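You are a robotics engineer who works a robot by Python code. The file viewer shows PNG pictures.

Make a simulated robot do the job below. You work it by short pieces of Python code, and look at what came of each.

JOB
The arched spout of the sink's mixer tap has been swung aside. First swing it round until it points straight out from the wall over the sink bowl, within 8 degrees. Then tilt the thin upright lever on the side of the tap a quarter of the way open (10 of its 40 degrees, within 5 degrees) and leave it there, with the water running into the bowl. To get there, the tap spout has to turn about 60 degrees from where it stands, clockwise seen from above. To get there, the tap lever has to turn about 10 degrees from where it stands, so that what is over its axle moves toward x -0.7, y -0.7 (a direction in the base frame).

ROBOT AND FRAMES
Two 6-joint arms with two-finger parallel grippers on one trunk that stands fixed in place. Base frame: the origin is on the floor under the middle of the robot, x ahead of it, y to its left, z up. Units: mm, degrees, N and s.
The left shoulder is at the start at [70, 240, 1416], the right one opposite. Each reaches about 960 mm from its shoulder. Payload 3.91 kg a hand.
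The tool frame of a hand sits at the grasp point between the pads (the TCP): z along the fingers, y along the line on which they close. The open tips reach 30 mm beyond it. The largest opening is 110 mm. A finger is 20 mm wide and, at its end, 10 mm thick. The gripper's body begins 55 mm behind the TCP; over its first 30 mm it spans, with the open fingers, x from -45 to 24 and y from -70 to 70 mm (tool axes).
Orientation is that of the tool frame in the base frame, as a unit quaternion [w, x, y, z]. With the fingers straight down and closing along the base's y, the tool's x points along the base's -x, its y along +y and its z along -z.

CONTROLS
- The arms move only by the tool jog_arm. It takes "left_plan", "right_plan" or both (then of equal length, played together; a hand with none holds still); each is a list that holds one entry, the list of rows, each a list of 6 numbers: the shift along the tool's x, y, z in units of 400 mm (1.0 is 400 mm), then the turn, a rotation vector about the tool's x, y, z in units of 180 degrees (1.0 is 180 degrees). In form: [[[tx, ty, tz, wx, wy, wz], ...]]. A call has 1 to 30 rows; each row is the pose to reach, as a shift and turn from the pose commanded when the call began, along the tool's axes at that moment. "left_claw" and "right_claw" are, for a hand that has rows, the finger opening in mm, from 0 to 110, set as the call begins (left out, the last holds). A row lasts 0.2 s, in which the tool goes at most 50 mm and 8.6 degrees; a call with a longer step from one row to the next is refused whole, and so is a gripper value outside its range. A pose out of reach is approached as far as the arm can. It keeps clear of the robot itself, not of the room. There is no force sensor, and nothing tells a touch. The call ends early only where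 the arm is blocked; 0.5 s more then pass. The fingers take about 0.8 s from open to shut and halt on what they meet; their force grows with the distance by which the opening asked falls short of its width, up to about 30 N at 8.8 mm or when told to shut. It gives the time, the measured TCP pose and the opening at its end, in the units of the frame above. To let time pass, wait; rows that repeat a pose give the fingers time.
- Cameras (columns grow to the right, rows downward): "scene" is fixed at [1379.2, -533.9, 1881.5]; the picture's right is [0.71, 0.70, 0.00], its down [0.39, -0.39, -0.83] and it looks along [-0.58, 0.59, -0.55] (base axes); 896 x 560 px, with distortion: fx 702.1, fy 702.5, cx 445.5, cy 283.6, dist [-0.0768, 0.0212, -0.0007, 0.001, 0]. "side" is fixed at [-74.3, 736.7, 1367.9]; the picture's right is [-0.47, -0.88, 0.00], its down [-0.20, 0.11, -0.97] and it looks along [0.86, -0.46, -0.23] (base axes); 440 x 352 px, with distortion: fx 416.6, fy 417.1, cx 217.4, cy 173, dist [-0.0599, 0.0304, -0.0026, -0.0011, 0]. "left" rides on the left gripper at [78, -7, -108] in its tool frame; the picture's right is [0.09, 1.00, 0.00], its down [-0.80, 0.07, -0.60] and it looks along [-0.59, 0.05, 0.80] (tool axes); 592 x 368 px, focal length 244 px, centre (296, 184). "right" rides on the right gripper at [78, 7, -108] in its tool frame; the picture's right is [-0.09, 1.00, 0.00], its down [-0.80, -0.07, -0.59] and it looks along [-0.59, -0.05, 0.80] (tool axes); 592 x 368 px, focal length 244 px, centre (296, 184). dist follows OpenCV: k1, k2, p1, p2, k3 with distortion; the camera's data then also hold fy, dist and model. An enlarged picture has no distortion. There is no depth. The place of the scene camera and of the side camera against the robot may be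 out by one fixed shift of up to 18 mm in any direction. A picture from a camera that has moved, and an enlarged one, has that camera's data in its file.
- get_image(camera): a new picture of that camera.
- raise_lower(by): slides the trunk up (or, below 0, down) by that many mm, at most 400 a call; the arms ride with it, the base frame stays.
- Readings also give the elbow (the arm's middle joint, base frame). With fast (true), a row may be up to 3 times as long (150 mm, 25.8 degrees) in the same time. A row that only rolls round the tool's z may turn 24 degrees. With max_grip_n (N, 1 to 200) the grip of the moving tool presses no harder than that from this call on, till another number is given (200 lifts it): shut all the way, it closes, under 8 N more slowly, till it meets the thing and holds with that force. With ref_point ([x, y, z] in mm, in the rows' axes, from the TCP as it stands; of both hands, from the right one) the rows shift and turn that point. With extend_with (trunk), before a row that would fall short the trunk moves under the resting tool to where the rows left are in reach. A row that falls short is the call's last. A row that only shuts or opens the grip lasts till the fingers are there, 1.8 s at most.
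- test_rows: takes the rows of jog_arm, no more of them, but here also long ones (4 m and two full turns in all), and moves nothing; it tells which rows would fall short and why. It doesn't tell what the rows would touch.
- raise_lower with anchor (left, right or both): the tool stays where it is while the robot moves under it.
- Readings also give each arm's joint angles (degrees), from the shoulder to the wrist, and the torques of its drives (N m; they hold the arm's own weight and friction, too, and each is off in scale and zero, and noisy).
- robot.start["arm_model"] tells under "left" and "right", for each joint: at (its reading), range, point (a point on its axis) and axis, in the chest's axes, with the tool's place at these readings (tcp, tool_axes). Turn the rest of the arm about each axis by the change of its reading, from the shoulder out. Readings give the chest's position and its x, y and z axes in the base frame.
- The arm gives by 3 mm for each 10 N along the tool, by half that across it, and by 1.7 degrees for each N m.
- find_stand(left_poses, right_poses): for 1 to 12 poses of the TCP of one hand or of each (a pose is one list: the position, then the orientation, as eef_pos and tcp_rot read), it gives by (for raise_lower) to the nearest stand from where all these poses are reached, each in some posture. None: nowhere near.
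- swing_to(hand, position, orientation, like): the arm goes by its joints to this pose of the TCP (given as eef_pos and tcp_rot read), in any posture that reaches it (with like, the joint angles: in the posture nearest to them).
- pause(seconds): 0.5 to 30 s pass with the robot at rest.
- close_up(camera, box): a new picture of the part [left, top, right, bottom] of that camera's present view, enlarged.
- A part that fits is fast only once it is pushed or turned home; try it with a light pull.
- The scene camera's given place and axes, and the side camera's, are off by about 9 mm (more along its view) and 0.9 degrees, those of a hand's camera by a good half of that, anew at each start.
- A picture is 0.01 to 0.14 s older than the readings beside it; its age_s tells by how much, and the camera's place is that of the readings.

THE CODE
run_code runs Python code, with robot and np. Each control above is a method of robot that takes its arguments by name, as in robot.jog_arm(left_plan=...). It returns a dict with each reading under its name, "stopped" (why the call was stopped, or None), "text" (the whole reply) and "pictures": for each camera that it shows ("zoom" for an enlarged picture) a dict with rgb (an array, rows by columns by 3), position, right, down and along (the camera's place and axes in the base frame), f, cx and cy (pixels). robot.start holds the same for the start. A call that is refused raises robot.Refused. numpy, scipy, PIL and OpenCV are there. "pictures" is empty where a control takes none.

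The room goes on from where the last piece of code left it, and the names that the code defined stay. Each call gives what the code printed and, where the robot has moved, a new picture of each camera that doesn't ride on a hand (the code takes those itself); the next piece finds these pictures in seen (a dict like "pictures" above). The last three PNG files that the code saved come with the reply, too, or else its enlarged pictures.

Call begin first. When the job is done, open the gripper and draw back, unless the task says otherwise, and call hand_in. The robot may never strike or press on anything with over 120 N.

Request:
begin()

```text
The code runs in /workdir/runs/start0.
clock: 0.0
left_eef_pos: [386.8, 493.7, 1413.3]
left_tcp_rot: [-0.001, 0.001, 1.0, -0.001]
left_opening: 110.0
left_joint angles: [15.5, 111.5, 0.0, 115.8, 115.8, -94.9, 23.9]
left_joint torques: [5.93, 17.03, 0.22, -4.4, 0.01, 0.14, -0.17]
left_elbow: [49.3, 622.3, 1566.8]
right_eef_pos: [724.0, -239.0, 1102.6]
right_tcp_rot: [0.0, 0.0, 1.0, -0.001]
right_opening: 110.2
right_joint angles: [48.0, 0.1, 0.0, 67.7, 0.1, -115.5, 0.0]
right_joint torques: [23.86, 1.15, 3.64, 9.23, -0.19, 0.22, 0.01]
right_elbow: [388.3, -240.4, 1159.6]
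trunk travel left (down, up): [-911.0, 29.0]
chest position: [5.2, 2.8, 1415.7]
chest axes: [[1.0, 0.0, -0.0028], [0.0, 1.0, -0.0014], [0.0028, 0.0014, 1.0]]
at 0 s; pictures: scene, side
```

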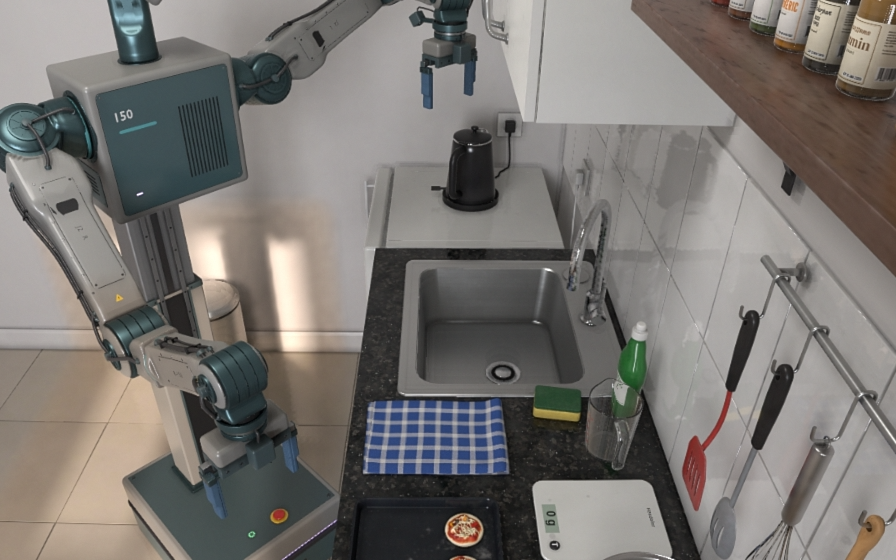

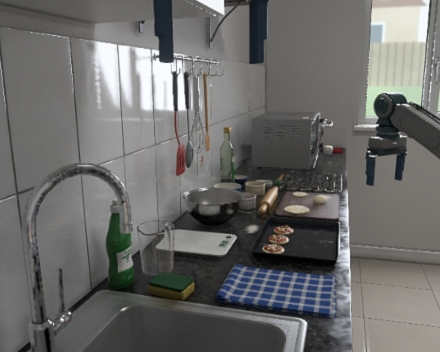

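```python
import numpy as np
from PIL import Image
print(robot.start.keys())
for k,v in robot.start.items():
    if k not in ('pictures','text'): print(k, v)
for k,v in robot.start['pictures'].items():
    print(k,{a:b for a,b in v.items() if a!='rgb'})
def save(p,name):
    Image.fromarray(p['rgb']).save(name)
r=robot.close_up(camera='scene',box=[520,180,660,340]); zs=r['pictures']['zoom']; save(zs,'a.png'); print({a:b for a,b in zs.items() if a!='rgb'})
r=robot.close_up(camera='side',box=[0,150,160,352]); zd=r['pictures']['zoom']; save(zd,'b.png'); print({a:b for a,b in zd.items() if a!='rgb'})
r=robot.get_image(camera='left'); save(r['pictures']['left'],'c.png')
print({a:b for a,b in r['pictures']['left'].items() if a!='rgb'})
```

```text
dict_keys(['stopped', 'text', 'clock', 'left_eef_pos', 'left_tcp_rot', 'left_opening', 'left_joint angles', 'left_joint torques', 'left_elbow', 'right_eef_pos', 'right_tcp_rot', 'right_opening', 'right_joint angles', 'right_joint torques', 'right_elbow', 'trunk travel left (down, up)', 'chest position', 'chest axes', 'pictures', 'arm_model'])
stopped None
clock 0.0
left_eef_pos [386.8, 493.7, 1413.3]
left_tcp_rot [-0.001, 0.001, 1.0, -0.001]
left_opening 110.0
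left_joint angles [15.5, 111.5, 0.0, 115.8, 115.8, -94.9, 23.9]
left_joint torques [5.93, 17.03, 0.22, -4.4, 0.01, 0.14, -0.17]
left_elbow [49.3, 622.3, 1566.8]
right_eef_pos [724.0, -239.0, 1102.6]
right_tcp_rot [0.0, 0.0, 1.0, -0.001]
right_opening 110.2
right_joint angles [48.0, 0.1, 0.0, 67.7, 0.1, -115.5, 0.0]
right_joint torques [23.86, 1.15, 3.64, 9.23, -0.19, 0.22, 0.01]
right_elbow [388.3, -240.4, 1159.6]
trunk travel left (down, up) [-911.0, 29.0]
chest position [5.2, 2.8, 1415.7]
chest axes [[1.0, 0.0, -0.0028], [0.0, 1.0, -0.0014], [0.0028, 0.0014, 1.0]]
arm_model {'left': {'at': [15.51, 111.51, 0.0, 115.79, 115.76, -94.91, 23.93], 'range': [[-66.0, 170.0], [-23.0, 147.0], [0.0, 0.0], [2.0, 144.0], [-164.0, 164.0], [-115.0, 115.0], [-172.0, 172.0]], 'point': [[66.0, 163.8, 1.1], [66.0, 238.0, 1.2], [53.8, 352.4, 44.8], [44.7, 619.2, 151.9], [156.1, 589.3, 170.9], [378.9, 490.2, 192.7], [379.1, 490.4, 137.7]], 'axis': [[0.0, -1.0, -0.0014], [0.9628, -0.0004, 0.2701], [0.0, 0.0, 0.0], [0.2512, 0.368, -0.8952], [-0.91, 0.4049, -0.089], [-0.4061, -0.9138, -0.0041], [-0.0047, -0.0024, 1.0]], 'slides': [False, False, False, False, False, False, False], 'tcp': [379.8, 490.7, 2.7], 'tool_axes': [[-1.0, 0.0006, -0.0047], [0.0006, 1.0, 0.0024], [0.0047, 0.0024, -1.0]]}, 'right': {'at': [47.98, 0.05, 0.0, 67.68, 0.06, -115.51, -0.01], 'range': [[-66.0, 170.0], [-23.0, 147.0], [0.0, 0.0], [2.0, 144.0], [-164.0, 164.0], [-115.0, 115.0], [-172.0, 172.0]], 'point': [[66.0, -167.8, 0.6], [66.0, -242.0, 0.5], [157.6, -242.0, -81.5], [384.8, -242.0, -258.1], [497.2, -242.1, -226.0], [717.5, -242.4, -119.3], [717.8, -242.3, -174.3]], 'axis': [[0.0, -1.0, -0.0014], [-0.6673, 0.001, -0.7448], [0.0, 0.0, 0.0], [-0.0007, -1.0, -0.0008], [0.9001, -0.001, 0.4356], [-0.0003, -1.0, -0.0017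], [0.0055, 0.0017, -1.0]], 'slides': [False, False, False, False, False, False, False], 'tcp': [718.6, -242.0, -309.3], 'tool_axes': [[-1.0, 0.0001, -0.0055], [0.0001, 1.0, 0.0017], [0.0055, 0.0017, -1.0]]}}
scene {'position': array([1379.2, -533.9, 1881.5]), 'right': array([0.7115, 0.7027, 0.    ]), 'down': array([ 0.3895, -0.3943, -0.8324]), 'along': array([-0.5849,  0.5922, -0.5542]), 'f': 702.1, 'cx': 445.5, 'cy': 283.6, 'fy': 702.5, 'dist': array([-0.0768,  0.0212, -0.0007,  0.001 ,  0.    ]), 'model': 'radial', 'age_s': 0.057}
right {'position': array([ 646.7, -233.5, 1210.5]), 'right': array([ 0.0895,  0.996 , -0.002 ]), 'down': array([ 0.8011, -0.0708,  0.5943]), 'along': array([ 0.5918, -0.0547, -0.8042]), 'f': 244.0, 'cx': 296.0, 'cy': 184.0, 'age_s': 0.031}
left {'position': array([ 309.9,  488. , 1523.1]), 'right': array([-8.760e-02,  9.962e-01, -6.000e-04]), 'down': array([0.8017, 0.0708, 0.5935]), 'along': array([ 0.5913,  0.0514, -0.8049]), 'f': 244.0, 'cx': 296.0, 'cy': 184.0, 'age_s': 0.024}
side {'position': array([ -74.3,  736.7, 1367.9]), 'right': array([-0.4721, -0.8816,  0.    ]), 'down': array([-0.1984,  0.1063, -0.9743]), 'along': array([ 0.8589, -0.46  , -0.2251]), 'f': 416.6, 'cx': 217.4, 'cy': 173.0, 'fy': 417.1, 'dist': array([-0.0599,  0.0304, -0.0026, -0.0011,  0.    ]), 'model': 'radial', 'age_s': 0.098}
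{'position': array([1379.2, -533.9, 1881.5]), 'right': array([0.7115, 0.7027, 0.    ]), 'down': array([ 0.3895, -0.3943, -0.8324]), 'along': array([-0.5849,  0.5922, -0.5542]), 'f': 2453.2, 'cx': -59.9, 'cy': 364.5, 'age_s': 0.057}
{'position': array([ -74.3,  736.7, 1367.9]), 'right': array([-0.4721, -0.8816,  0.    ]), 'down': array([-0.1984,  0.1063, -0.9743]), 'along': array([ 0.8589, -0.46  , -0.2251]), 'f': 707.8, 'cx': 397.3, 'cy': 38.9, 'age_s': 0.098}
{'position': array([ 309.9,  488. , 1523.1]), 'right': array([-8.760e-02,  9.962e-01, -6.000e-04]), 'down': array([0.8017, 0.0708, 0.5935]), 'along': array([ 0.5913,  0.0514, -0.8049]), 'f': 244.0, 'cx': 296.0, 'cy': 184.0, 'age_s': 0.024}
at 0 s; pictures: a.png, b.png, c.png
```

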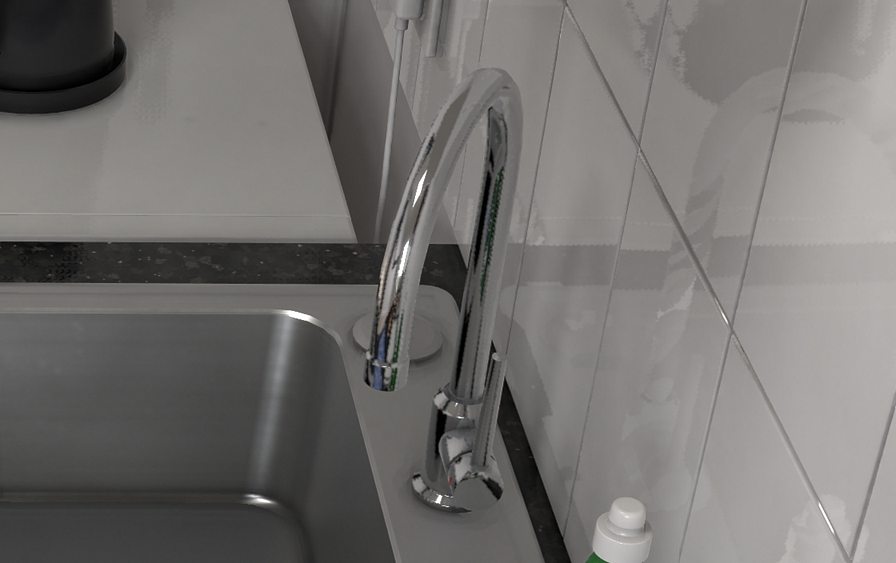

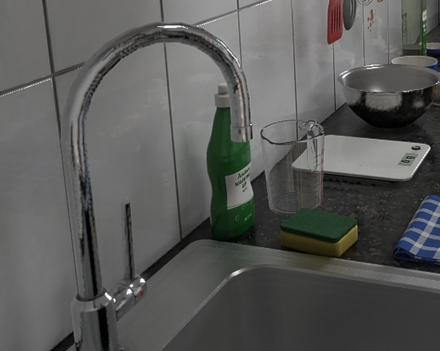

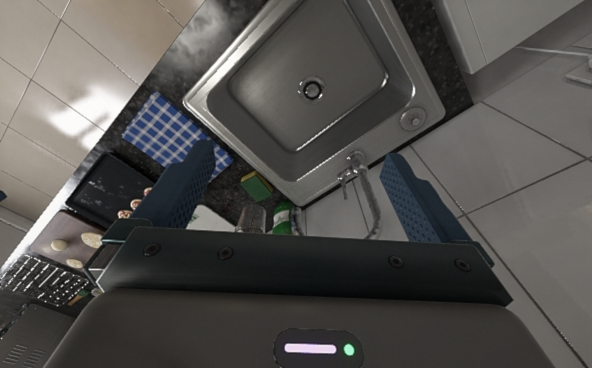

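```python
import cv2
from scipy.spatial.transform import Rotation as Rot
np.set_printoptions(precision=2,suppress=True)
def ray(c,u,v):
    fy=c.get('fy',c['f'])
    if 'dist' in c:
        K=np.array([[c['f'],0,c['cx']],[0,fy,c['cy']],[0,0,1.]])
        x,y=cv2.undistortPoints(np.array([[[u,v]]],float),K,np.array(c['dist'],float))[0,0]
    else:
        x,y=(u-c['cx'])/c['f'],(v-c['cy'])/fy
    d=np.array(c['along'])+x*np.array(c['right'])+y*np.array(c['down'])
    return np.array(c['position'],float),d/np.linalg.norm(d)
def proj(c,P):
    P=np.atleast_2d(P)-np.array(c['position'])
    z=P@c['along']; x=P@c['right']/z; y=P@c['down']/z
    if 'dist' in c:
        k1,k2,p1,p2,k3=c['dist']; r2=x*x+y*y; g=1+k1*r2+k2*r2**2+k3*r2**3
        x,y=x*g+2*p1*x*y+p2*(r2+2*x*x),y*g+p1*(r2+2*y*y)+2*p2*x*y
    return np.stack([c['cx']+c['f']*x,c['cy']+c.get('fy',c['f'])*y],1)
def tri(obs):
    A=np.zeros((3,3));b=np.zeros(3);rs=[ray(*o) for o in obs]
    for o,d in rs:
        M=np.eye(3)-np.outer(d,d);A+=M;b+=M@o
    P=np.linalg.solve(A,b)
    return P,[round(float(np.linalg.norm(np.cross(P-o,d))),1) for o,d in rs]
def onz(c,u,v,z):
    o,d=ray(c,u,v);return o+d*(z-o[2])/d[2]
S0=robot.start['pictures']['scene'];D0=robot.start['pictures']['side'];L0=robot.start['pictures']['left']
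print('outlet',tri([(zs,385,385),(zd,241,139)]))
print('lever top',tri([(zs,498,355),(zd,128,204)]))
print('collar',tri([(zs,460,397),(zd,92,297)]))
print('lever top',tri([(zs,498,355),(zd,128,204),(L0,346,199)]))
print('base',tri([(zs,445,487),(L0,356,159)]))
print('drain',tri([(S0,502,372),(L0,311,89)]))
r=robot.close_up(camera='left',box=[300,130,420,250]); zl=r['pictures']['zoom']; save(zl,'a.png')
r=robot.close_up(camera='scene',box=[560,270,630,335]); zs2=r['pictures']['zoom']; save(zs2,'b.png')
r=robot.close_up(camera='side',box=[10,255,100,345]); zd2=r['pictures']['zoom']; save(zd2,'c.png')
```

```text
outlet (array([ 715.29,  522.16, 1058.62]), [3.9, 3.9])
lever top (array([ 708.14,  657.67, 1010.79]), [0.5, 0.5])
collar (array([660.3 , 703.94, 934.55]), [3.3, 3.3])
lever top (array([ 713.31,  656.82, 1013.67]), [4.5, 4.5, 7.5])
base (array([669.43, 696.82, 870.45]), [10.4, 10.4])
drain (array([522.96, 549.97, 697.06]), [7.6, 7.6])
at 0 s; pictures: a.png, b.png, c.png
```

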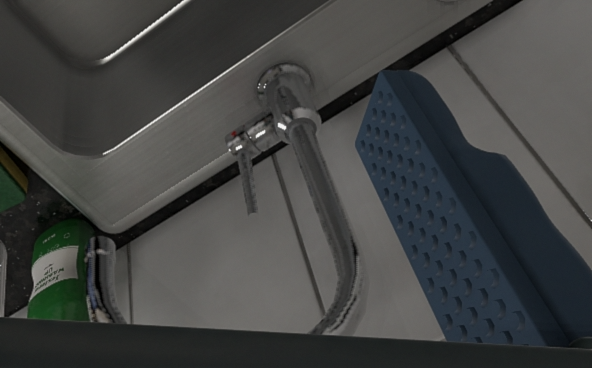

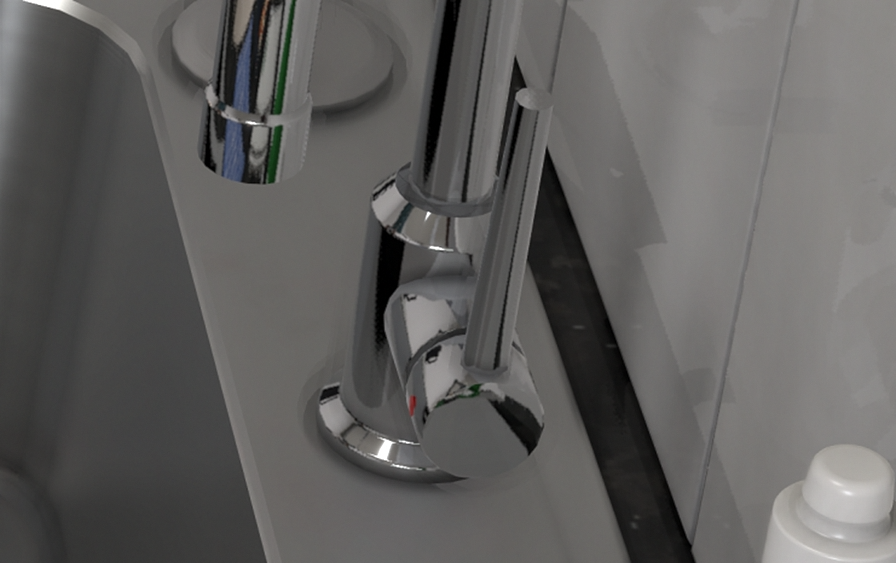

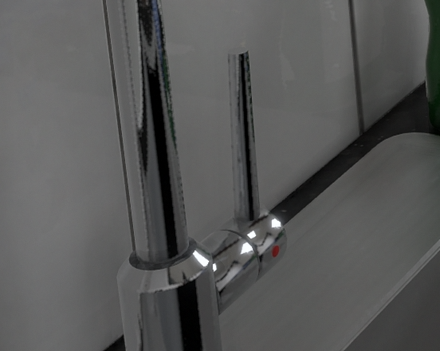

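```python
piv=np.array([662.,702.,0]); n=np.array([-1,-1,0])/2**.5; t=np.array([1,-1,0])/2**.5; ez=np.array([0,0,1.])
def W(P): P=np.array(P)-piv; return np.array([P@n,P@t,P[2]])
def onplane(c,u,v,P0,N):
    o,d=ray(c,u,v);return o+d*((P0-o)@N)/(d@N)
for nm,uv in dict(sinkFL=(407,261),sinkFR=(399,396),cfront1=(374,250),cfront2=(337,540),cback1=(570,250),cback2=(700,540)).items():
    print(nm,W(onz(S0,*uv,865)))
for uv in [(735,125),(560,123)]:
    print('cab',W(onplane(S0,*uv,piv-55*n,n)))
for uv in [(787,190),(896,265),(735,115)]:
    print('shelf',W(onplane(S0,*uv,piv-55*n,n)))
print('left tcp',W(robot.start['left_eef_pos']),'shoulder',W([70,240,1416]), 'elbow',W(robot.start['left_elbow']))
save(S0,'s0.png')
Image.fromarray(D0['rgb']).resize((1320,1056),Image.LANCZOS).save('a.png')
Image.fromarray(L0['rgb']).resize((1480,920),Image.LANCZOS).save('b.png')
r=robot.close_up(camera='scene',box=[380,0,800,260]); zs3=r['pictures']['zoom']; save(zs3,'c.png')
```

```text
sinkFL [ 462.35 -258.17  865.  ]
sinkFR [458.14 281.68 865.  ]
cfront1 [ 557.76 -317.57  865.  ]
cfront2 [546.93 640.06 865.  ]
cback1 [   5.1  -314.26  865.  ]
cback2 [-72.26 647.44 865.  ]
cab [ -55.    430.29 1520.26]
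cab [  -55.   -1000.01   980.09]
shelf [ -55.    618.89 1509.43]
shelf [ -55.    846.27 1544.21]
shelf [ -55.    422.8  1532.49]
left tcp [ 341.89  -47.31 1413.3 ] shoulder [ 745.29  -91.92 1416.  ] elbow [ 489.6  -376.89 1566.8 ]
at 0 s; pictures: a.png, b.png, c.png
```

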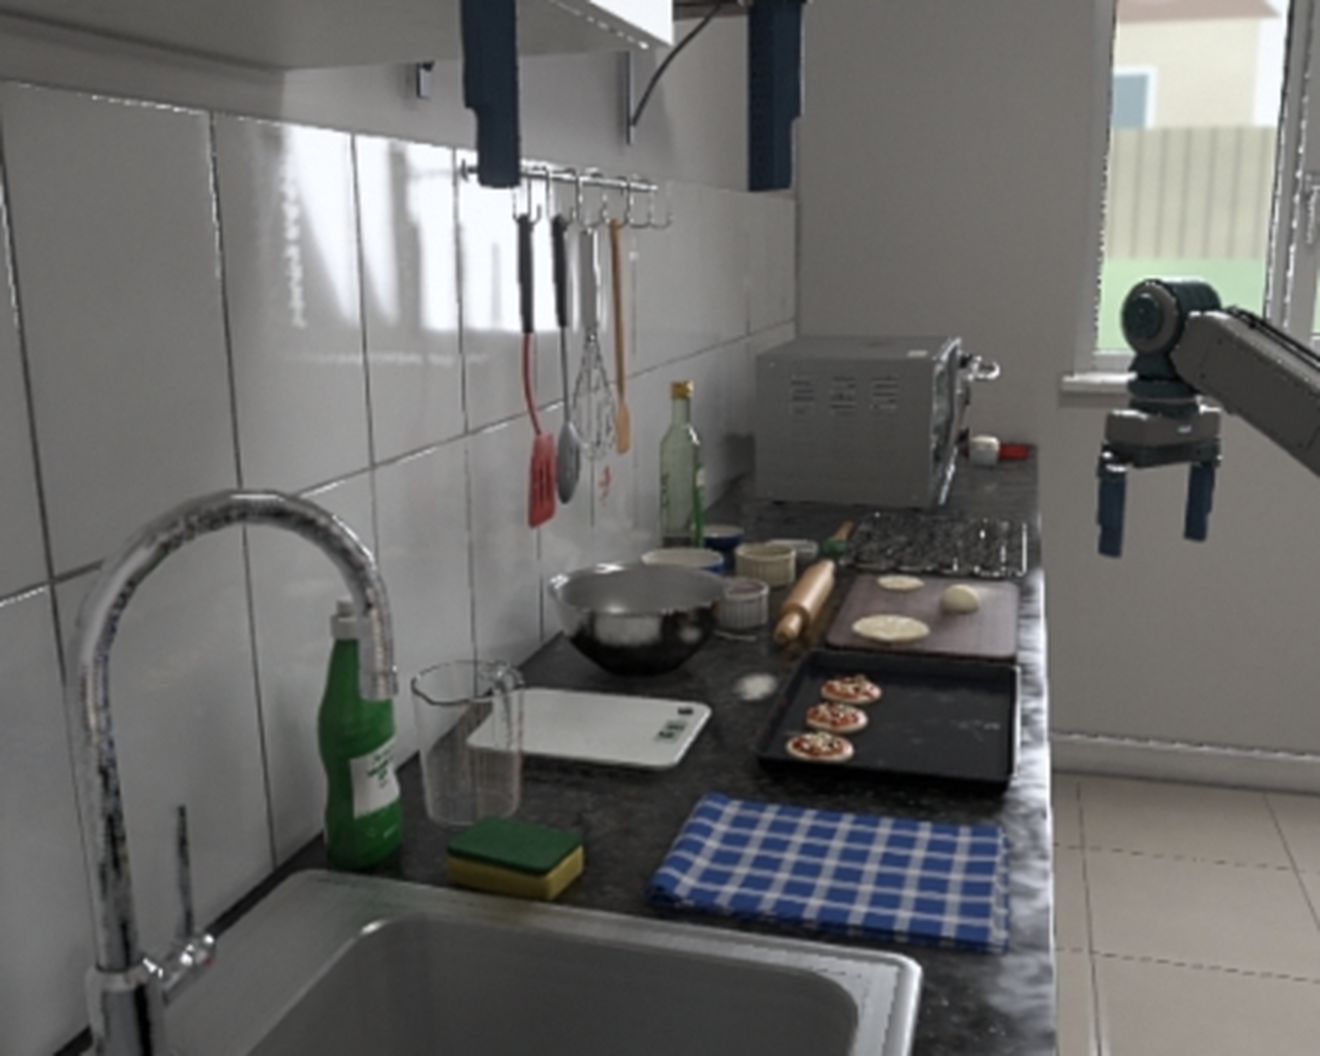

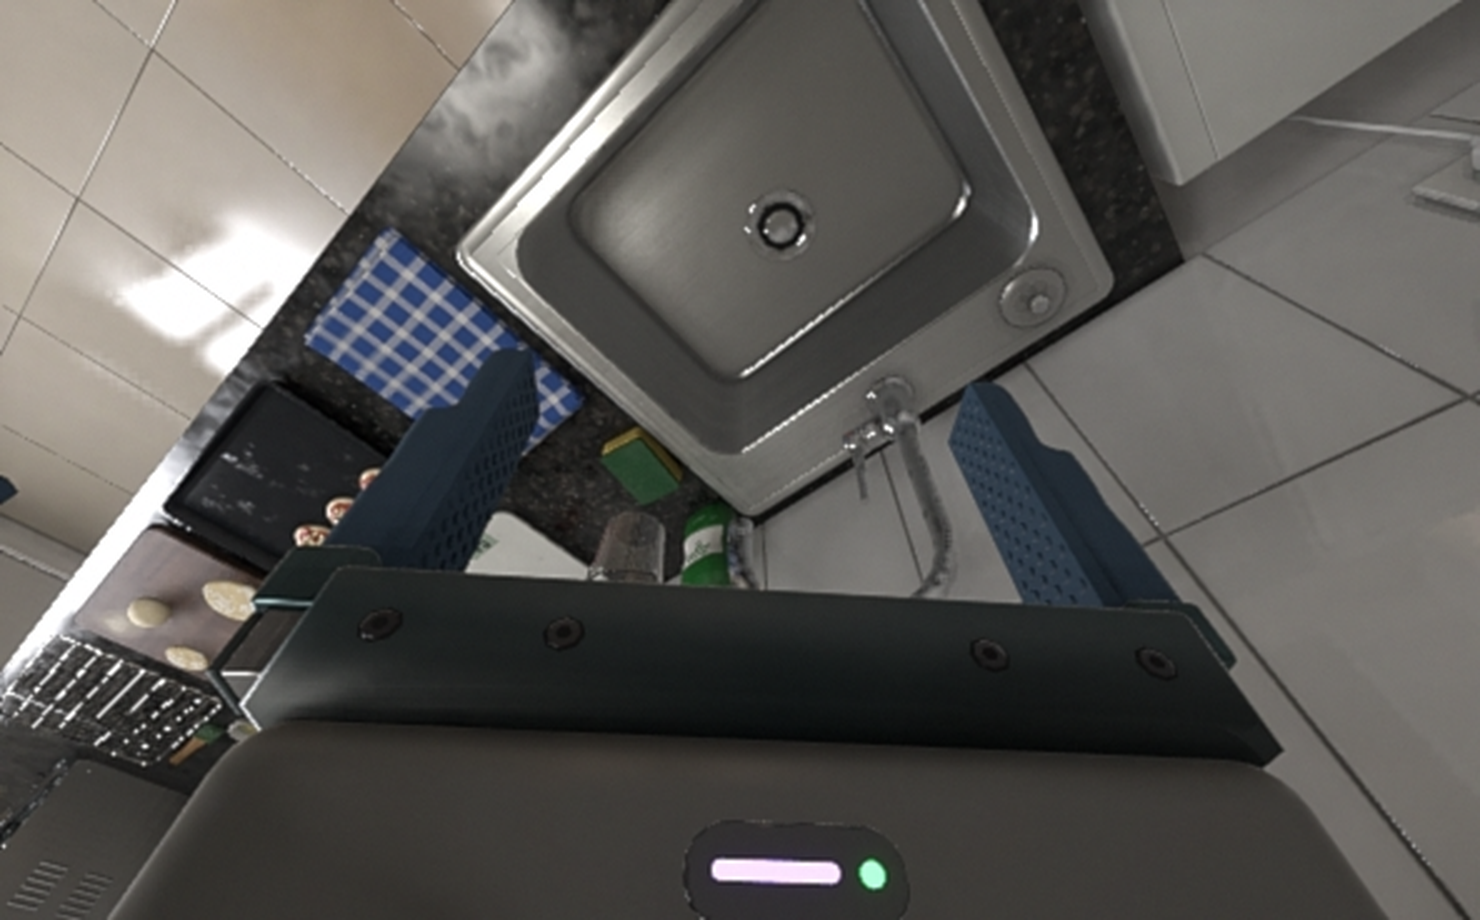

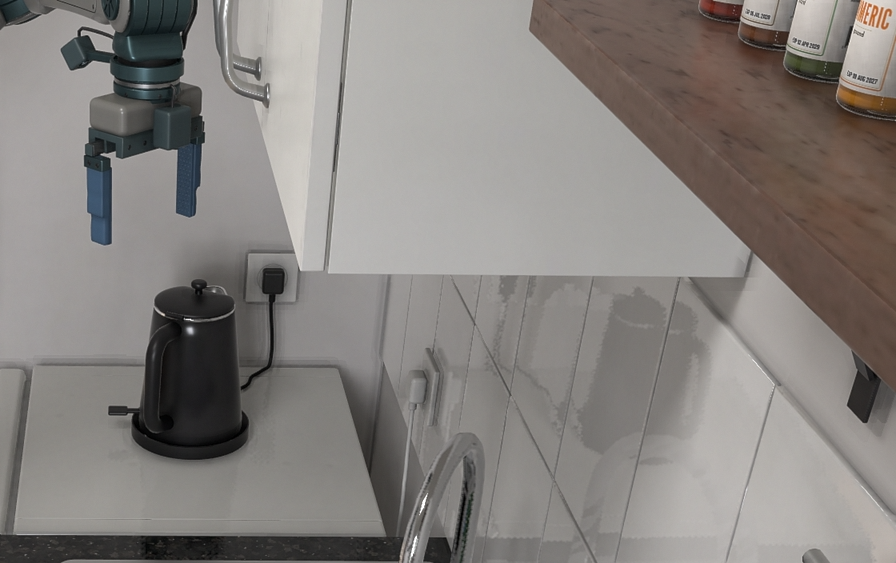

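```python
from scipy.optimize import least_squares
from scipy.spatial.transform import Slerp
P,e=tri([(S0,524,122),(D0,223,15)]);print('cab corner',W(P),e)
P,e=tri([(S0,640,325),(D0,115,200)]);print('bottle top',W(P),e)
def B(w): return piv+w[0]*n+w[1]*t+w[2]*ez
def Bd(w): return w[0]*n+w[1]*t+w[2]*ez
def q2R(q): return Rot.from_quat([q[1],q[2],q[3],q[0]])
def R2q(R): q=R.as_quat(); return [q[3],q[0],q[1],q[2]]
last=robot.start
def cur(r=None,h='left'):
    r=r or last
    return np.array(r[h+'_eef_pos'],float),q2R(r[h+'_tcp_rot'])
AM=robot.start['arm_model']['left']
def fk(q,r=None):
    r=r or last
    C=np.array(r['chest position']);A=np.array(r['chest axes']).T
    R=np.eye(3);p=np.zeros(3);pts=[]
    for i in range(7):
        pt=np.array(AM['point'][i]);pts.append(R@pt+p)
        ax=np.array(AM['axis'][i])
        if np.linalg.norm(ax)<.5: continue
        Ri=Rot.from_rotvec(ax/np.linalg.norm(ax)*np.radians(q[i]-AM['at'][i])).as_matrix()
        p=R@(pt-Ri@pt)+p;R=R@Ri
    tcp=R@np.array(AM['tcp'])+p;Rt=R@np.array(AM['tool_axes']).T
    return A@tcp+C,Rot.from_matrix(A@Rt),np.array([A@x+C for x in pts])
idx=[0,1,3,4,5,6]
def ik(P,R,q0,r=None):
    def full(x):
        q=np.zeros(7);q[idx]=x;return q
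    def f(x):
        p,Rr,_=fk(full(x),r);return np.r_[p-P,300*(Rr*R.inv()).as_rotvec()]
    lo=np.array(AM['range'])[idx,0];hi=np.array(AM['range'])[idx,1]
    s=least_squares(f,np.clip(np.array(q0,float)[idx],lo+1e-3,hi-1e-3),bounds=(lo,hi))
    return full(s.x),np.linalg.norm(s.fun)
def ori(az,pitch,roll=0):
    # az: side from which the hand comes (deg from wall normal toward +t); pitch: down; roll 0: camera below/outside
    a=np.radians(az);p=np.radians(pitch)
    out=np.cos(a)*n+np.sin(a)*t
    z=-out*np.cos(p)-ez*np.sin(p)
    x=out*np.sin(p)-ez*np.cos(p)
    R=Rot.from_matrix(np.stack([x,np.cross(z,x),z],1))
    return R*Rot.from_rotvec([0,0,np.radians(roll)])
def interp(P0,R0,P1,R1,mm=30,deg=6):
    N=int(max(1,np.ceil(np.linalg.norm(P1-P0)/mm),np.ceil(np.degrees((R1*R0.inv()).magnitude())/deg)))
    sl=Slerp([0,1],Rot.concatenate([R0,R1]))
    return [(P0+(P1-P0)*k/N,sl(k/N)) for k in range(1,N+1)]
def sim(ways,q=None,start=None,r=None,every=3):
    q=np.array(q if q is not None else last['left_joint angles']);P0,R0=start or cur()
    for P1,R1 in ways:
        ps=interp(P0,R0,P1,R1)
        for k,(P,R) in enumerate(ps):
            q,e=ik(P,R,q,r);pts=fk(q,r)[2]
            if k%every==every-1 or k==len(ps)-1: print('tcp',W(P).round(),'q',q.round(),'err',round(e,1),'elb',W(pts[3]).round(),'wr',W(pts[5]).round())
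        print('--');P0,R0=P1,R1
    return q
print(cur()[1].as_matrix(), ori(45,90).as_matrix())
q=sim([(B([380,-20,1250]),ori(45,90)),(B([330,60,1200]),ori(20,60)),(B([90,160,1230]),ori(62,60)),(B([80,145,1150]),ori(62,60)),(B([165,0,1150]),ori(0,60))])
```

```text
cab corner [ 238.97  350.03 1494.45] [1.9, 1.9]
bottle top [ -17.52  308.73 1074.22] [5.0, 5.0]
[[-1.  0. -0.]
 [ 0.  1. -0.]
 [ 0. -0. -1.]] [[-0. -1.  0.]
 [-1.  0.  0.]
 [-0. -0. -1.]]
tcp [ 349.  -42. 1383.] q [ 16. 105.   0. 119. 111. -96.  45.] err 0.0 elb [ 471. -378. 1525.] wr [ 349.  -42. 1573.]
tcp [ 356.  -37. 1352.] q [  18.   96.    0.  122.  104. -102.   66.] err 0.0 elb [ 451. -375. 1461.] wr [ 356.  -37. 1542.]
tcp [ 363.  -32. 1321.] q [  17.   90.    0.  124.  100. -104.   86.] err 3.8 elb [ 440. -368. 1422.] wr [ 362.  -28. 1512.]
tcp [ 370.  -27. 1291.] q [  12.   90.    0.  126.   97. -100.  104.] err 6.3 elb [ 440. -368. 1420.] wr [ 369.  -20. 1482.]
tcp [ 378.  -22. 1260.] q [  6.  90.   0. 128.  94. -96. 122.] err 6.6 elb [ 440. -367. 1419.] wr [ 376.  -14. 1451.]
tcp [ 380.  -20. 1250.] q [  4.  90.   0. 128.  93. -94. 128.] err 6.1 elb [ 440. -367. 1418.] wr [ 379.  -13. 1440.]
--
tcp [ 359.   14. 1229.] q [-22. 128.   0. 129.  91. -56. 129.] err 0.0 elb [ 436. -243. 1642.] wr [ 397.   34. 1414.]
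tcp [ 337.   49. 1207.] q [-34. 146.   0. 128.  77. -45. 141.] err 0.0 elb [ 435. -106. 1687.] wr [ 414.   79. 1378.]
tcp [ 330.   60. 1200.] q [-36. 147.   0. 128.  70. -46. 144.] err 10.5 elb [ 430.  -94. 1681.] wr [ 416.   81. 1366.]
--
tcp [ 250.   93. 1210.] q [-39. 147.   0. 112.  89. -44. 133.] err 37.4 elb [ 422.  -85. 1671.] wr [ 323.  103. 1380.]
tcp [ 170.  127. 1220.] q [-44. 147.   0.  95. 108. -46. 122.] err 72.7 elb [ 407.  -71. 1651.] wr [ 233.  113. 1394.]
tcp [  90.  160. 1230.] q [-50. 147.   0.  77. 125. -50. 115.] err 115.5 elb [ 390.  -54. 1621.] wr [ 151.  110. 1408.]
--
tcp [  80.  145. 1150.] q [-59. 147.   0.  74. 125. -45. 116.] err 107.9 elb [ 370.  -34. 1577.] wr [ 141.  105. 1336.]
--
tcp [ 103.  105. 1150.] q [-57. 147.   0.  82. 111. -40. 114.] err 57.1 elb [ 375.  -39. 1589.] wr [ 175.  107. 1326.]
tcp [ 126.   66. 1150.] q [-55. 147.   0.  89.  97. -37. 114.] err 3.9 elb [ 379.  -42. 1597.] wr [ 210.  106. 1315.]
tcp [ 150.   26. 1150.] q [-48. 136.   0. 100.  74. -36. 111.] err 0.0 elb [ 378. -130. 1599.] wr [ 243.   45. 1314.]
tcp [ 165.    0. 1150.] q [-41. 125.   0. 105.  64. -37. 101.] err 0.0 elb [ 386. -211. 1578.] wr [ 260.    0. 1314.]
--
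at 0 s; pictures: none, as the robot has not moved
```

```python
rng=np.random.default_rng(0)
def allik(P,R,r=None,N=30):
    sols=[]
    lo=np.array(AM['range'])[:,0];hi=np.array(AM['range'])[:,1]
    for i in range(N):
        q,e=ik(P,R,lo+(hi-lo)*rng.random(7),r)
        if e<1 and not any(np.abs(q-s).max()<2 for s in sols): sols.append(q)
    for q in sols:
        pts=fk(q,r)[2];print('   q',q.round(),'elb',W(pts[3]).round(),'wr',W(pts[5]).round())
    return sols
for nm,w,o in [('look',[330,60,1200],(0,45,0)),('sp0',[80,145,1150],(62,60,0)),('sp0v',[55,100,1180],(62,90,0)),('sp0v180',[55,100,1180],(62,90,180)),('sp1',[165,0,1150],(0,60,0)),('lev',[0,66,990],(30,20,0)),('lev180',[0,66,990],(30,20,180)),('outlet',[90,165,1075],(10,10,0)),('outlet1',[190,0,1075],(-30,10,0))]:
    print(nm);allik(B(w),ori(*o),N=16)
```

```text
look
   q [  11.   33.    0.  136.    1. -115.   49.] elb [ 526. -192. 1083.] wr [ 464.   60. 1334.]
   q [-41. 147.   0. 136.  38. -59. 154.] elb [ 415.  -82. 1662.] wr [ 464.   60. 1334.]
   q [ -41.  147.    0.  136. -142.   59.  -26.] elb [ 415.  -82. 1662.] wr [ 464.   60. 1334.]
sp0
   q [  55.   19.    0.   54.  -20. -110.   84.] elb [ 416.   44. 1210.] wr [ 125.  229. 1315.]
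sp0v
   q [  59.   32.    0.   49.   17. -112.   85.] elb [ 372.  -28. 1255.] wr [  55.  100. 1370.]
   q [  59.   32.    0.   49. -163.  112.  -95.] elb [ 372.  -29. 1255.] wr [  55.  100. 1370.]
sp0v180
   q [  59.   32.    0.   49. -163.  112.   85.] elb [ 372.  -29. 1255.] wr [  55.  100. 1370.]
   q [  59.   32.    0.   49.   17. -112.  -95.] elb [ 372.  -28. 1255.] wr [  55.  100. 1370.]
sp1
   q [ 13.  55.   0. 105.  34. -94.  52.] elb [ 454. -279. 1194.] wr [ 260.    0. 1315.]
   q [ -41.  125.    0.  105. -116.   37.  -79.] elb [ 386. -211. 1578.] wr [ 260.   -0. 1315.]
   q [-41. 125.   0. 105.  64. -37. 101.] elb [ 386. -211. 1578.] wr [ 260.    0. 1314.]
   q [  13.   55.    0.  105. -146.   94. -127.] elb [ 454. -279. 1194.] wr [ 260.   -0. 1315.]
lev
   q [ 38.  20.   0.  42. -55. -59.  88.] elb [ 464.  -15. 1126.] wr [ 155.  155. 1055.]
   q [ 38.  20.   0.  42. 125.  59. -92.] elb [ 465.  -15. 1126.] wr [ 155.  155. 1055.]
lev180
   q [ 38.  20.   0.  42. -55. -59. -92.] elb [ 464.  -15. 1126.] wr [ 155.  155. 1055.]
   q [ 38.  20.   0.  42. 125.  59.  88.] elb [ 464.  -15. 1126.] wr [ 155.  155. 1055.]
outlet
   q [ 24.  14.   0.  76. -57. -55.  70.] elb [ 545.  -36. 1062.] wr [ 274.  198. 1108.]
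   q [  24.   14.    0.   76.  123.   55. -110.] elb [ 545.  -36. 1062.] wr [ 274.  197. 1108.]
outlet1
   q [-22.  57.   0. 106. 139.  28. -81.] elb [ 547. -382. 1202.] wr [ 352.  -94. 1108.]
   q [-22.  57.   0. 106. -41. -28.  99.] elb [ 548. -381. 1202.] wr [ 352.  -94. 1108.]
at 0 s; pictures: none, as the robot has not moved
```

```python
q0=np.array(last['left_joint angles'])
Pl=B([400,-60,1220]);Rl=ori(-20,65)
sols=allik(Pl,Rl)
qa,e=ik(B([390,-70,1370]),ori(-45,90),q0);print(qa,e)
qb,e=ik(Pl,Rl,[10,60,0,120,45,-100,40]);print(qb,e)
for s in np.linspace(0,1,9):
    q=qa+(qb-qa)*s;p,R,pts=fk(q);print(q.round(),'tcp',W(p).round(),'elb',W(pts[3]).round(),'wr',W(pts[5]).round())
```

```text
[  27.82   90.      0.    125.19  107.06 -114.77   38.63] 24.944976524217346
[ -6.27  89.97   0.   144.    61.04 -88.76  81.62] 65.89513066076664
[  28.   90.    0.  125.  107. -115.   39.] tcp [ 387.  -50. 1379.] elb [ 441. -369. 1426.] wr [ 385.  -43. 1568.]
[  24.   90.    0.  128.  101. -112.   44.] tcp [ 382.  -43. 1354.] elb [ 441. -369. 1424.] wr [ 392.  -32. 1543.]
[  19.   90.    0.  130.   96. -108.   49.] tcp [ 379.  -36. 1330.] elb [ 441. -368. 1423.] wr [ 400.  -23. 1519.]
[  15.   90.    0.  132.   90. -105.   55.] tcp [ 377.  -31. 1308.] elb [ 440. -368. 1422.] wr [ 410.  -16. 1494.]
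[  11.   90.    0.  135.   84. -102.   60.] tcp [ 377.  -25. 1286.] elb [ 440. -368. 1420.] wr [ 421.  -11. 1471.]
[  7.  90.   0. 137.  78. -99.  65.] tcp [ 379.  -20. 1266.] elb [ 440. -367. 1419.] wr [ 433.   -8. 1448.]
[  2.  90.   0. 139.  73. -95.  71.] tcp [ 384.  -15. 1248.] elb [ 440. -367. 1417.] wr [ 447.   -7. 1427.]
[ -2.  90.   0. 142.  67. -92.  76.] tcp [ 391.  -10. 1231.] elb [ 440. -367. 1416.] wr [ 462.   -8. 1407.]
[ -6.  90.   0. 144.  61. -89.  82.] tcp [ 400.   -4. 1216.] elb [ 440. -367. 1414.] wr [ 477.  -10. 1389.]
at 0 s; pictures: none, as the robot has not moved
```

```python
Pl=B([300,10,1200]);Rl=ori(-20,75)
sols=allik(Pl,Rl)
qb,e=ik(Pl,Rl,[10,60,0,120,45,-100,40]);print(qb,e)
qa,e=ik(B([350,-40,1350]),ori(-45,90),q0);print(qa,e)
for qq in (q0,qa):
  for s in np.linspace(0,1,7):
    q=qq+(qb-qq)*s;p,R,pts=fk(q);print(q.round(),'tcp',W(p).round(),'elb',W(pts[3]).round(),'wr',W(pts[5]).round())
  print()
def rows_for(ps,P0,R0):
    return [[*(R0.inv().apply(P-P0)/400),*((R0.inv()*R).as_rotvec()/np.pi)] for P,R in ps]
P0,R0=cur()
ps=interp(P0,R0,B([350,-40,1350]),ori(-45,90))
ps+=interp(*ps[-1],Pl,Rl)
r=robot.test_rows(left_plan=[np.array(rows_for(ps,P0,R0)).tolist()]);print(r['text'])
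```

```text
q [  7.  71.   0. 122.  65. -97.  54.] elb [ 444. -341. 1288.] wr [ 346.   -7. 1384.]
   q [ -18.  109.    0.  122. -100.   58. -113.] elb [ 427. -324. 1535.] wr [ 346.   -7. 1384.]
   q [   7.   71.    0.  122. -115.   97. -126.] elb [ 444. -341. 1289.] wr [ 346.   -7. 1384.]
   q [-18. 109.   0. 122.  80. -58.  67.] elb [ 427. -324. 1535.] wr [ 346.   -7. 1384.]
[  7.12  71.28   0.   122.49  65.23 -97.49  54.37] 1.8361476599810935e-12
[  21.42   90.      0.    121.01  101.42 -108.28   32.85] 0.5022678635682541
[ 16. 112.   0. 116. 116. -95.  24.] tcp [ 343.  -48. 1417.] elb [ 489. -376. 1567.] wr [ 344.  -48. 1607.]
[ 14. 105.   0. 117. 107. -95.  29.] tcp [ 327.  -44. 1377.] elb [ 468. -376. 1523.] wr [ 334.  -44. 1567.]
[ 13.  98.   0. 118.  99. -96.  34.] tcp [ 314.  -38. 1339.] elb [ 452. -374. 1477.] wr [ 329.  -39. 1528.]
[ 11.  91.   0. 119.  91. -96.  39.] tcp [ 305.  -28. 1301.] elb [ 442. -369. 1430.] wr [ 328.  -32. 1490.]
[ 10.  85.   0. 120.  82. -97.  44.] tcp [ 300.  -17. 1265.] elb [ 437. -362. 1382.] wr [ 330.  -24. 1453.]
[  9.  78.   0. 121.  74. -97.  49.] tcp [ 298.   -4. 1231.] elb [ 437. -352. 1335.] wr [ 337.  -16. 1417.]
[  7.  71.   0. 122.  65. -97.  54.] tcp [ 300.   10. 1200.] elb [ 444. -341. 1288.] wr [ 346.   -7. 1384.]

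[  21.   90.    0.  121.  101. -108.   33.] tcp [ 350.  -40. 1350.] elb [ 441. -368. 1424.] wr [ 350.  -39. 1540.]
[  19.   87.    0.  121.   95. -106.   36.] tcp [ 337.  -30. 1324.] elb [ 436. -363. 1402.] wr [ 345.  -32. 1514.]
[  17.   84.    0.  122.   89. -105.   40.] tcp [ 327.  -20. 1299.] elb [ 433. -357. 1379.] wr [ 342.  -26. 1488.]
[  14.   81.    0.  122.   83. -103.   44.] tcp [ 318.  -11. 1274.] elb [ 432. -352. 1357.] wr [ 341.  -20. 1462.]
[  12.   78.    0.  122.   77. -101.   47.] tcp [ 310.   -3. 1249.] elb [ 434. -348. 1334.] wr [ 341.  -15. 1436.]
[ 10.  74.   0. 122.  71. -99.  51.] tcp [ 304.    4. 1224.] elb [ 438. -344. 1311.] wr [ 343.  -10. 1409.]
[  7.  71.   0. 122.  65. -97.  54.] tcp [ 300.   10. 1200.] elb [ 444. -341. 1288.] wr [ 346.   -7. 1384.]

left hand would fall short: row 4, 5, 6, 7 (row 4: the arm can't take that pose from this posture; short by 9.0 mm and 2.0 degrees; another posture of the arm reaches the last pose; with extend_with the robot looks for a place from which the rows are in reach)
at 0 s; pictures: scene, side
```

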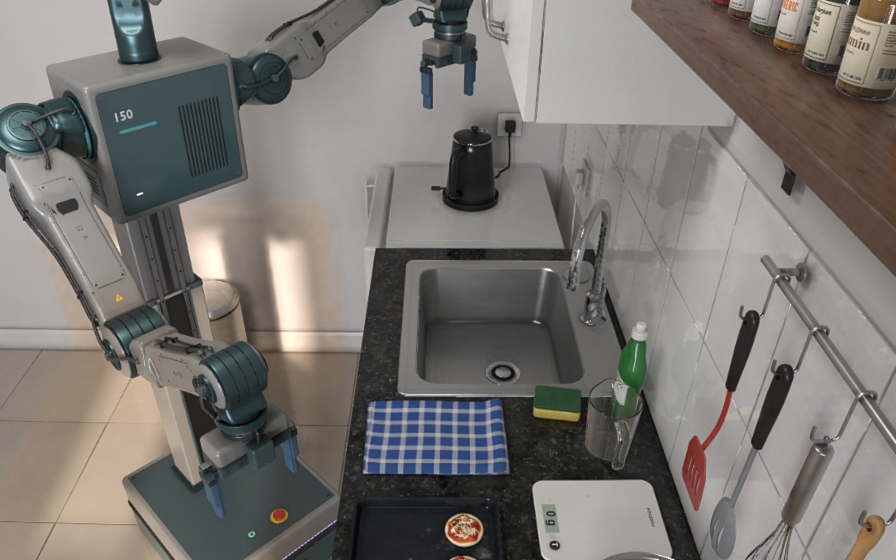

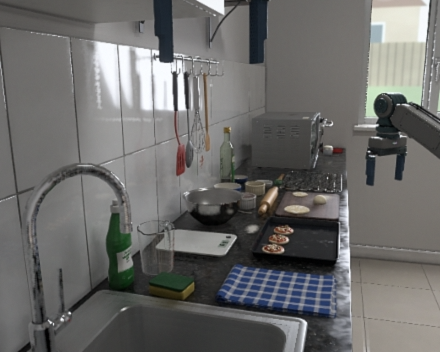

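```python
def show(r):
    global last
    last=r
    P,R=cur(r)
    print('stopped',r['stopped'],'clock',r['clock'],'tcpW',W(P).round(1),'open',r['left_opening'],'q',r['left_joint angles'],'elb',W(r['left_elbow']).round(),'chest',r['chest position'],'tq',r['left_joint torques'])
r=robot.raise_lower(by=-130);show(r);print(r['right_eef_pos'])
```

```text
stopped None clock 2.2 tcpW [ 342.   -47.7 1284.4] open 110.0 q [15.5, 111.7, 0.0, 115.7, 115.9, -94.9, 23.8] elb [ 492. -375. 1439.] chest [3.5, 1.7, 1286.0] tq [6.17, 16.65, 0.0, -3.84, -0.07, 0.15, -0.14]
[722.8, -239.1, 973.8]
at 2 s; pictures: scene, side
```

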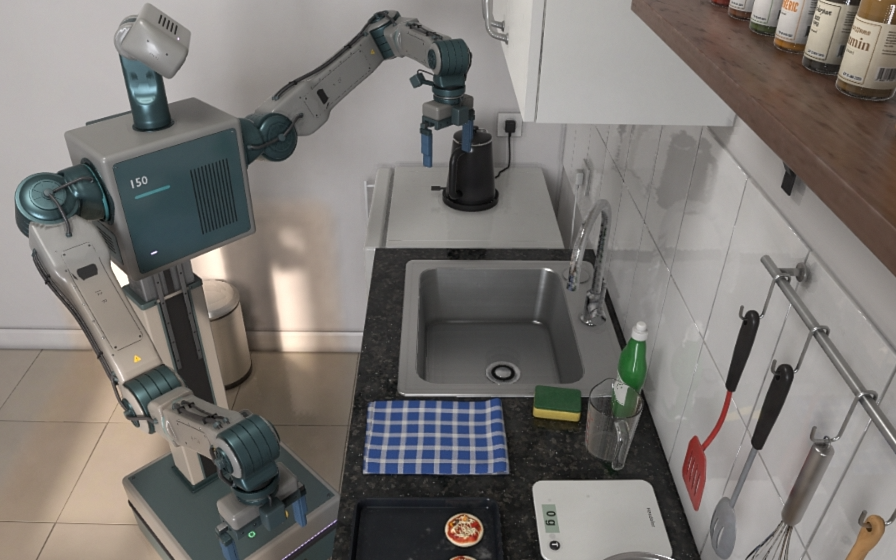

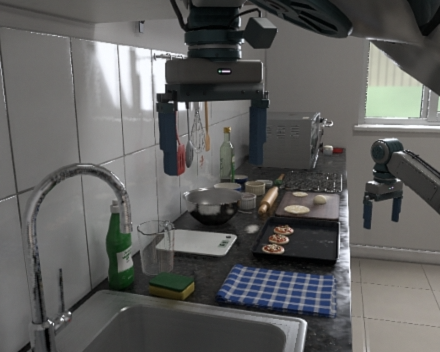

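```python
views=[]
def snap(name=None,cam='left',scale=2):
    p=robot.get_image(camera=cam)['pictures'][cam]
    if name: Image.fromarray(p['rgb']).resize((p['rgb'].shape[1]*scale,p['rgb'].shape[0]*scale),Image.LANCZOS).save(name)
    return p
L1=snap('a.png')
Pl=B([300,10,1075]);Rl=ori(-20,75)
qb,e=ik(Pl,Rl,[7,71,0,122,65,-97,54]);print(qb,e)
r=robot.swing_to(hand='left',position=Pl.tolist(),orientation=[float(x) for x in R2q(Rl)],like=qb.tolist());show(r)
L2=snap('b.png')
```

```text
[  8.15  70.94   0.   122.2   65.43 -98.42  53.98] 3.5383515803717104e-13
stopped None clock 5.2 tcpW [ 300.2   11.  1074.9] open 110.0 q [7.4, 71.9, 0.0, 122.9, 65.6, -97.7, 54.8] elb [ 444. -340. 1167.] chest [4.1, 2.3, 1288.3] tq [7.62, 18.15, 0.09, 1.3, -0.14, 0.35, -0.07]
at 5 s; pictures: scene, side, a.png, b.png
```

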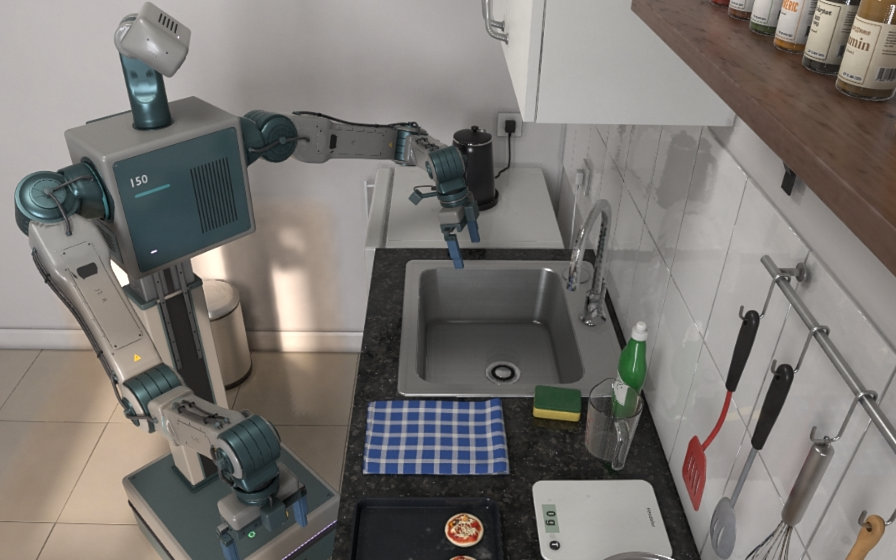

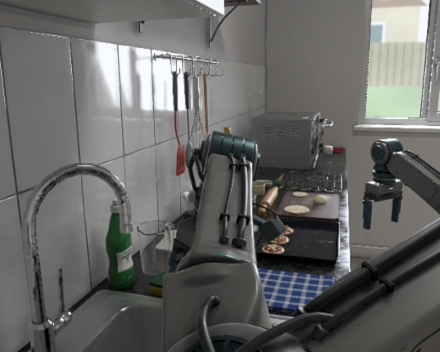

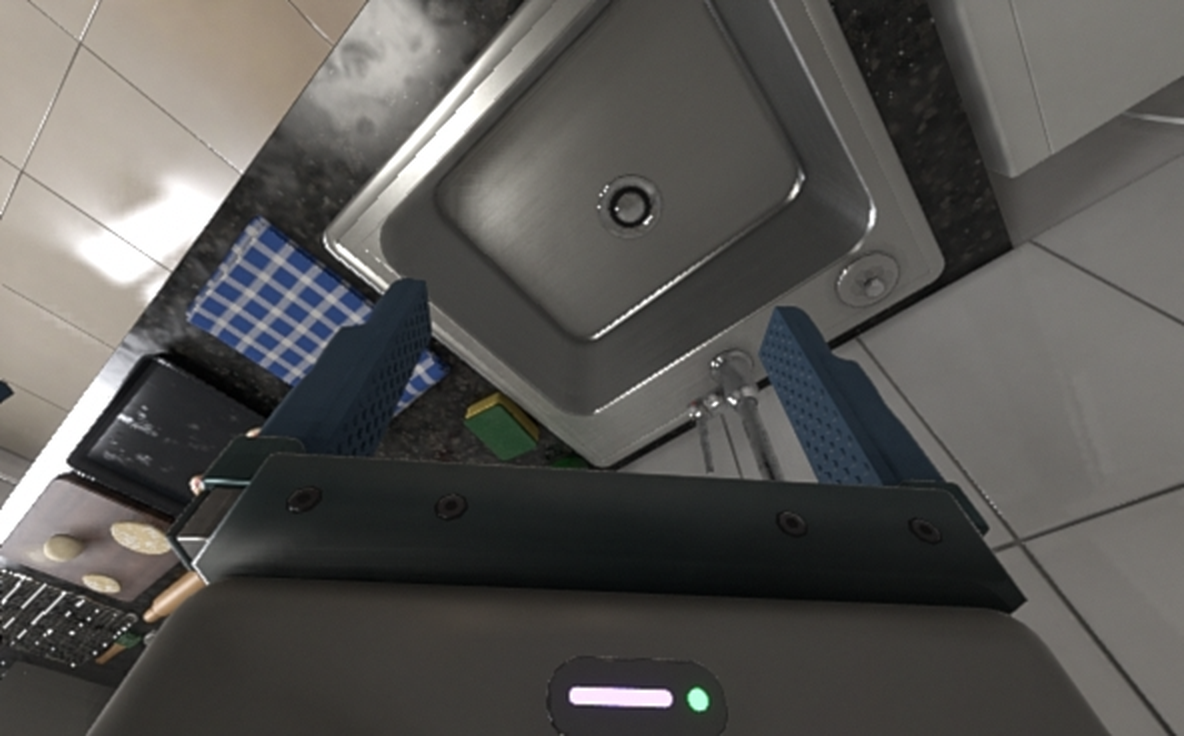

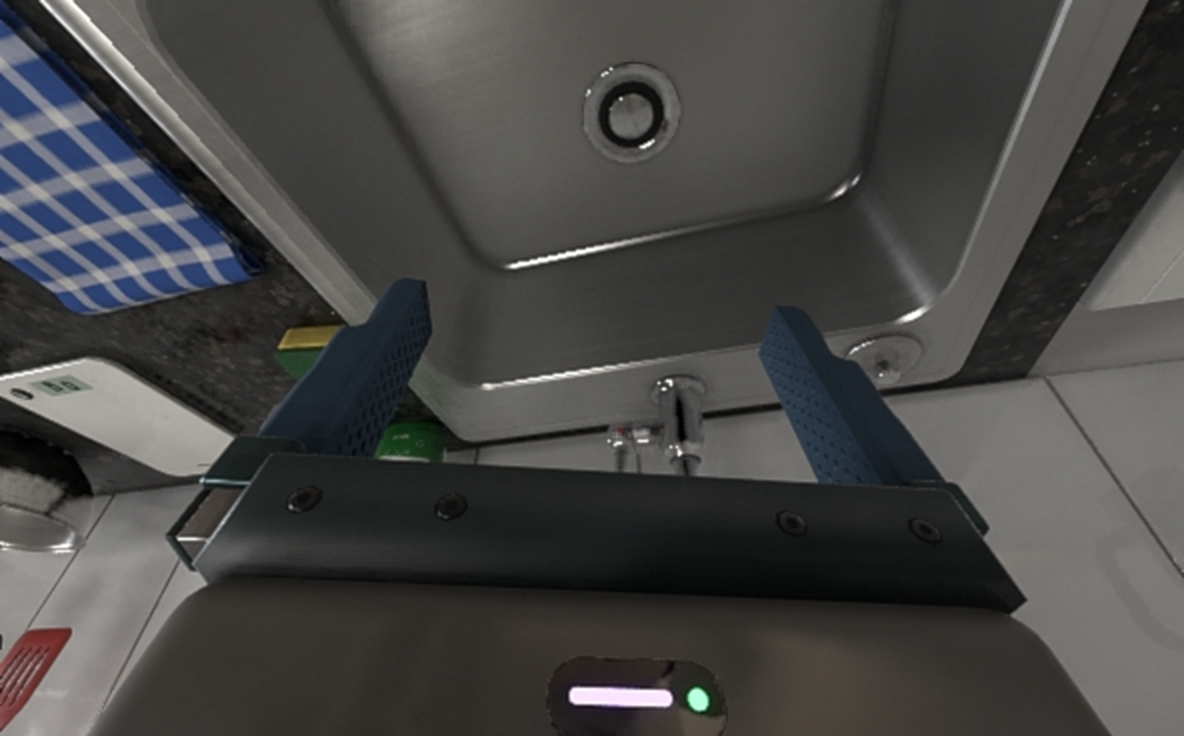

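```python
def go(ways,claw=None,mm=30,deg=6,test=True,**kw):
    P0,R0=cur();ps=[];P,R=P0,R0
    for P1,R1 in ways:
        ps+=interp(P,R,P1,R1,mm,deg);P,R=P1,R1
    return run(ps,claw,test,**kw)
cmd=None
def run(ps,claw=None,test=True,**kw):
    global cmd
    P0,R0=cur()
    assert len(ps)<=30,len(ps)
    plan=[np.array(rows_for(ps,P0,R0)).tolist()]
    if test:
        tx=robot.test_rows(left_plan=plan)['text']
        if 'short' in tx and 'would fall short' in tx: print(tx);raise RuntimeError('short')
    if claw is not None: kw['left_claw']=claw
    r=robot.jog_arm(left_plan=plan,**kw);show(r)
    P,R=cur();print('  err',(P-ps[-1][0]).round(1),round(np.degrees((R*ps[-1][1].inv()).magnitude()),2))
    return r
r=robot.raise_lower(by=130);show(r)
ways=[(B([240,0,1190]),ori(0,45))]
sim(ways)
go(ways)
L3=snap('a.png')
```

```text
stopped None clock 7.2 tcpW [ 300.5   10.3 1204.4] open 110.0 q [7.8, 72.5, 0.0, 123.1, 66.4, -97.8, 55.1] elb [ 443. -344. 1295.] chest [3.9, 2.0, 1413.2] tq [7.7, 17.89, 0.13, 0.69, -0.12, 0.33, -0.1]
tcp [ 270.    5. 1197.] q [  3.  72.   0. 125.  48. -92.  65.] err 0.0 elb [ 451. -350. 1290.] wr [ 365.   -7. 1362.]
tcp [ 240.   -0. 1190.] q [  1.  64.   0. 125.  25. -92.  70.] err 0.0 elb [ 468. -337. 1236.] wr [ 374.    0. 1324.]
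--
stopped None clock 9.1 tcpW [ 239.7   -1.1 1189.2] open 110.0 q [-0.1, 66.5, 0.0, 125.9, 26.8, -91.4, 72.6] elb [ 466. -342. 1249.] chest [4.3, 2.2, 1413.1] tq [7.72, 16.52, -0.01, 2.75, -0.74, 0.24, -0.17]
  err [-0.6  1.  -0.8] 0.25
at 9 s; pictures: scene, side, a.png
```

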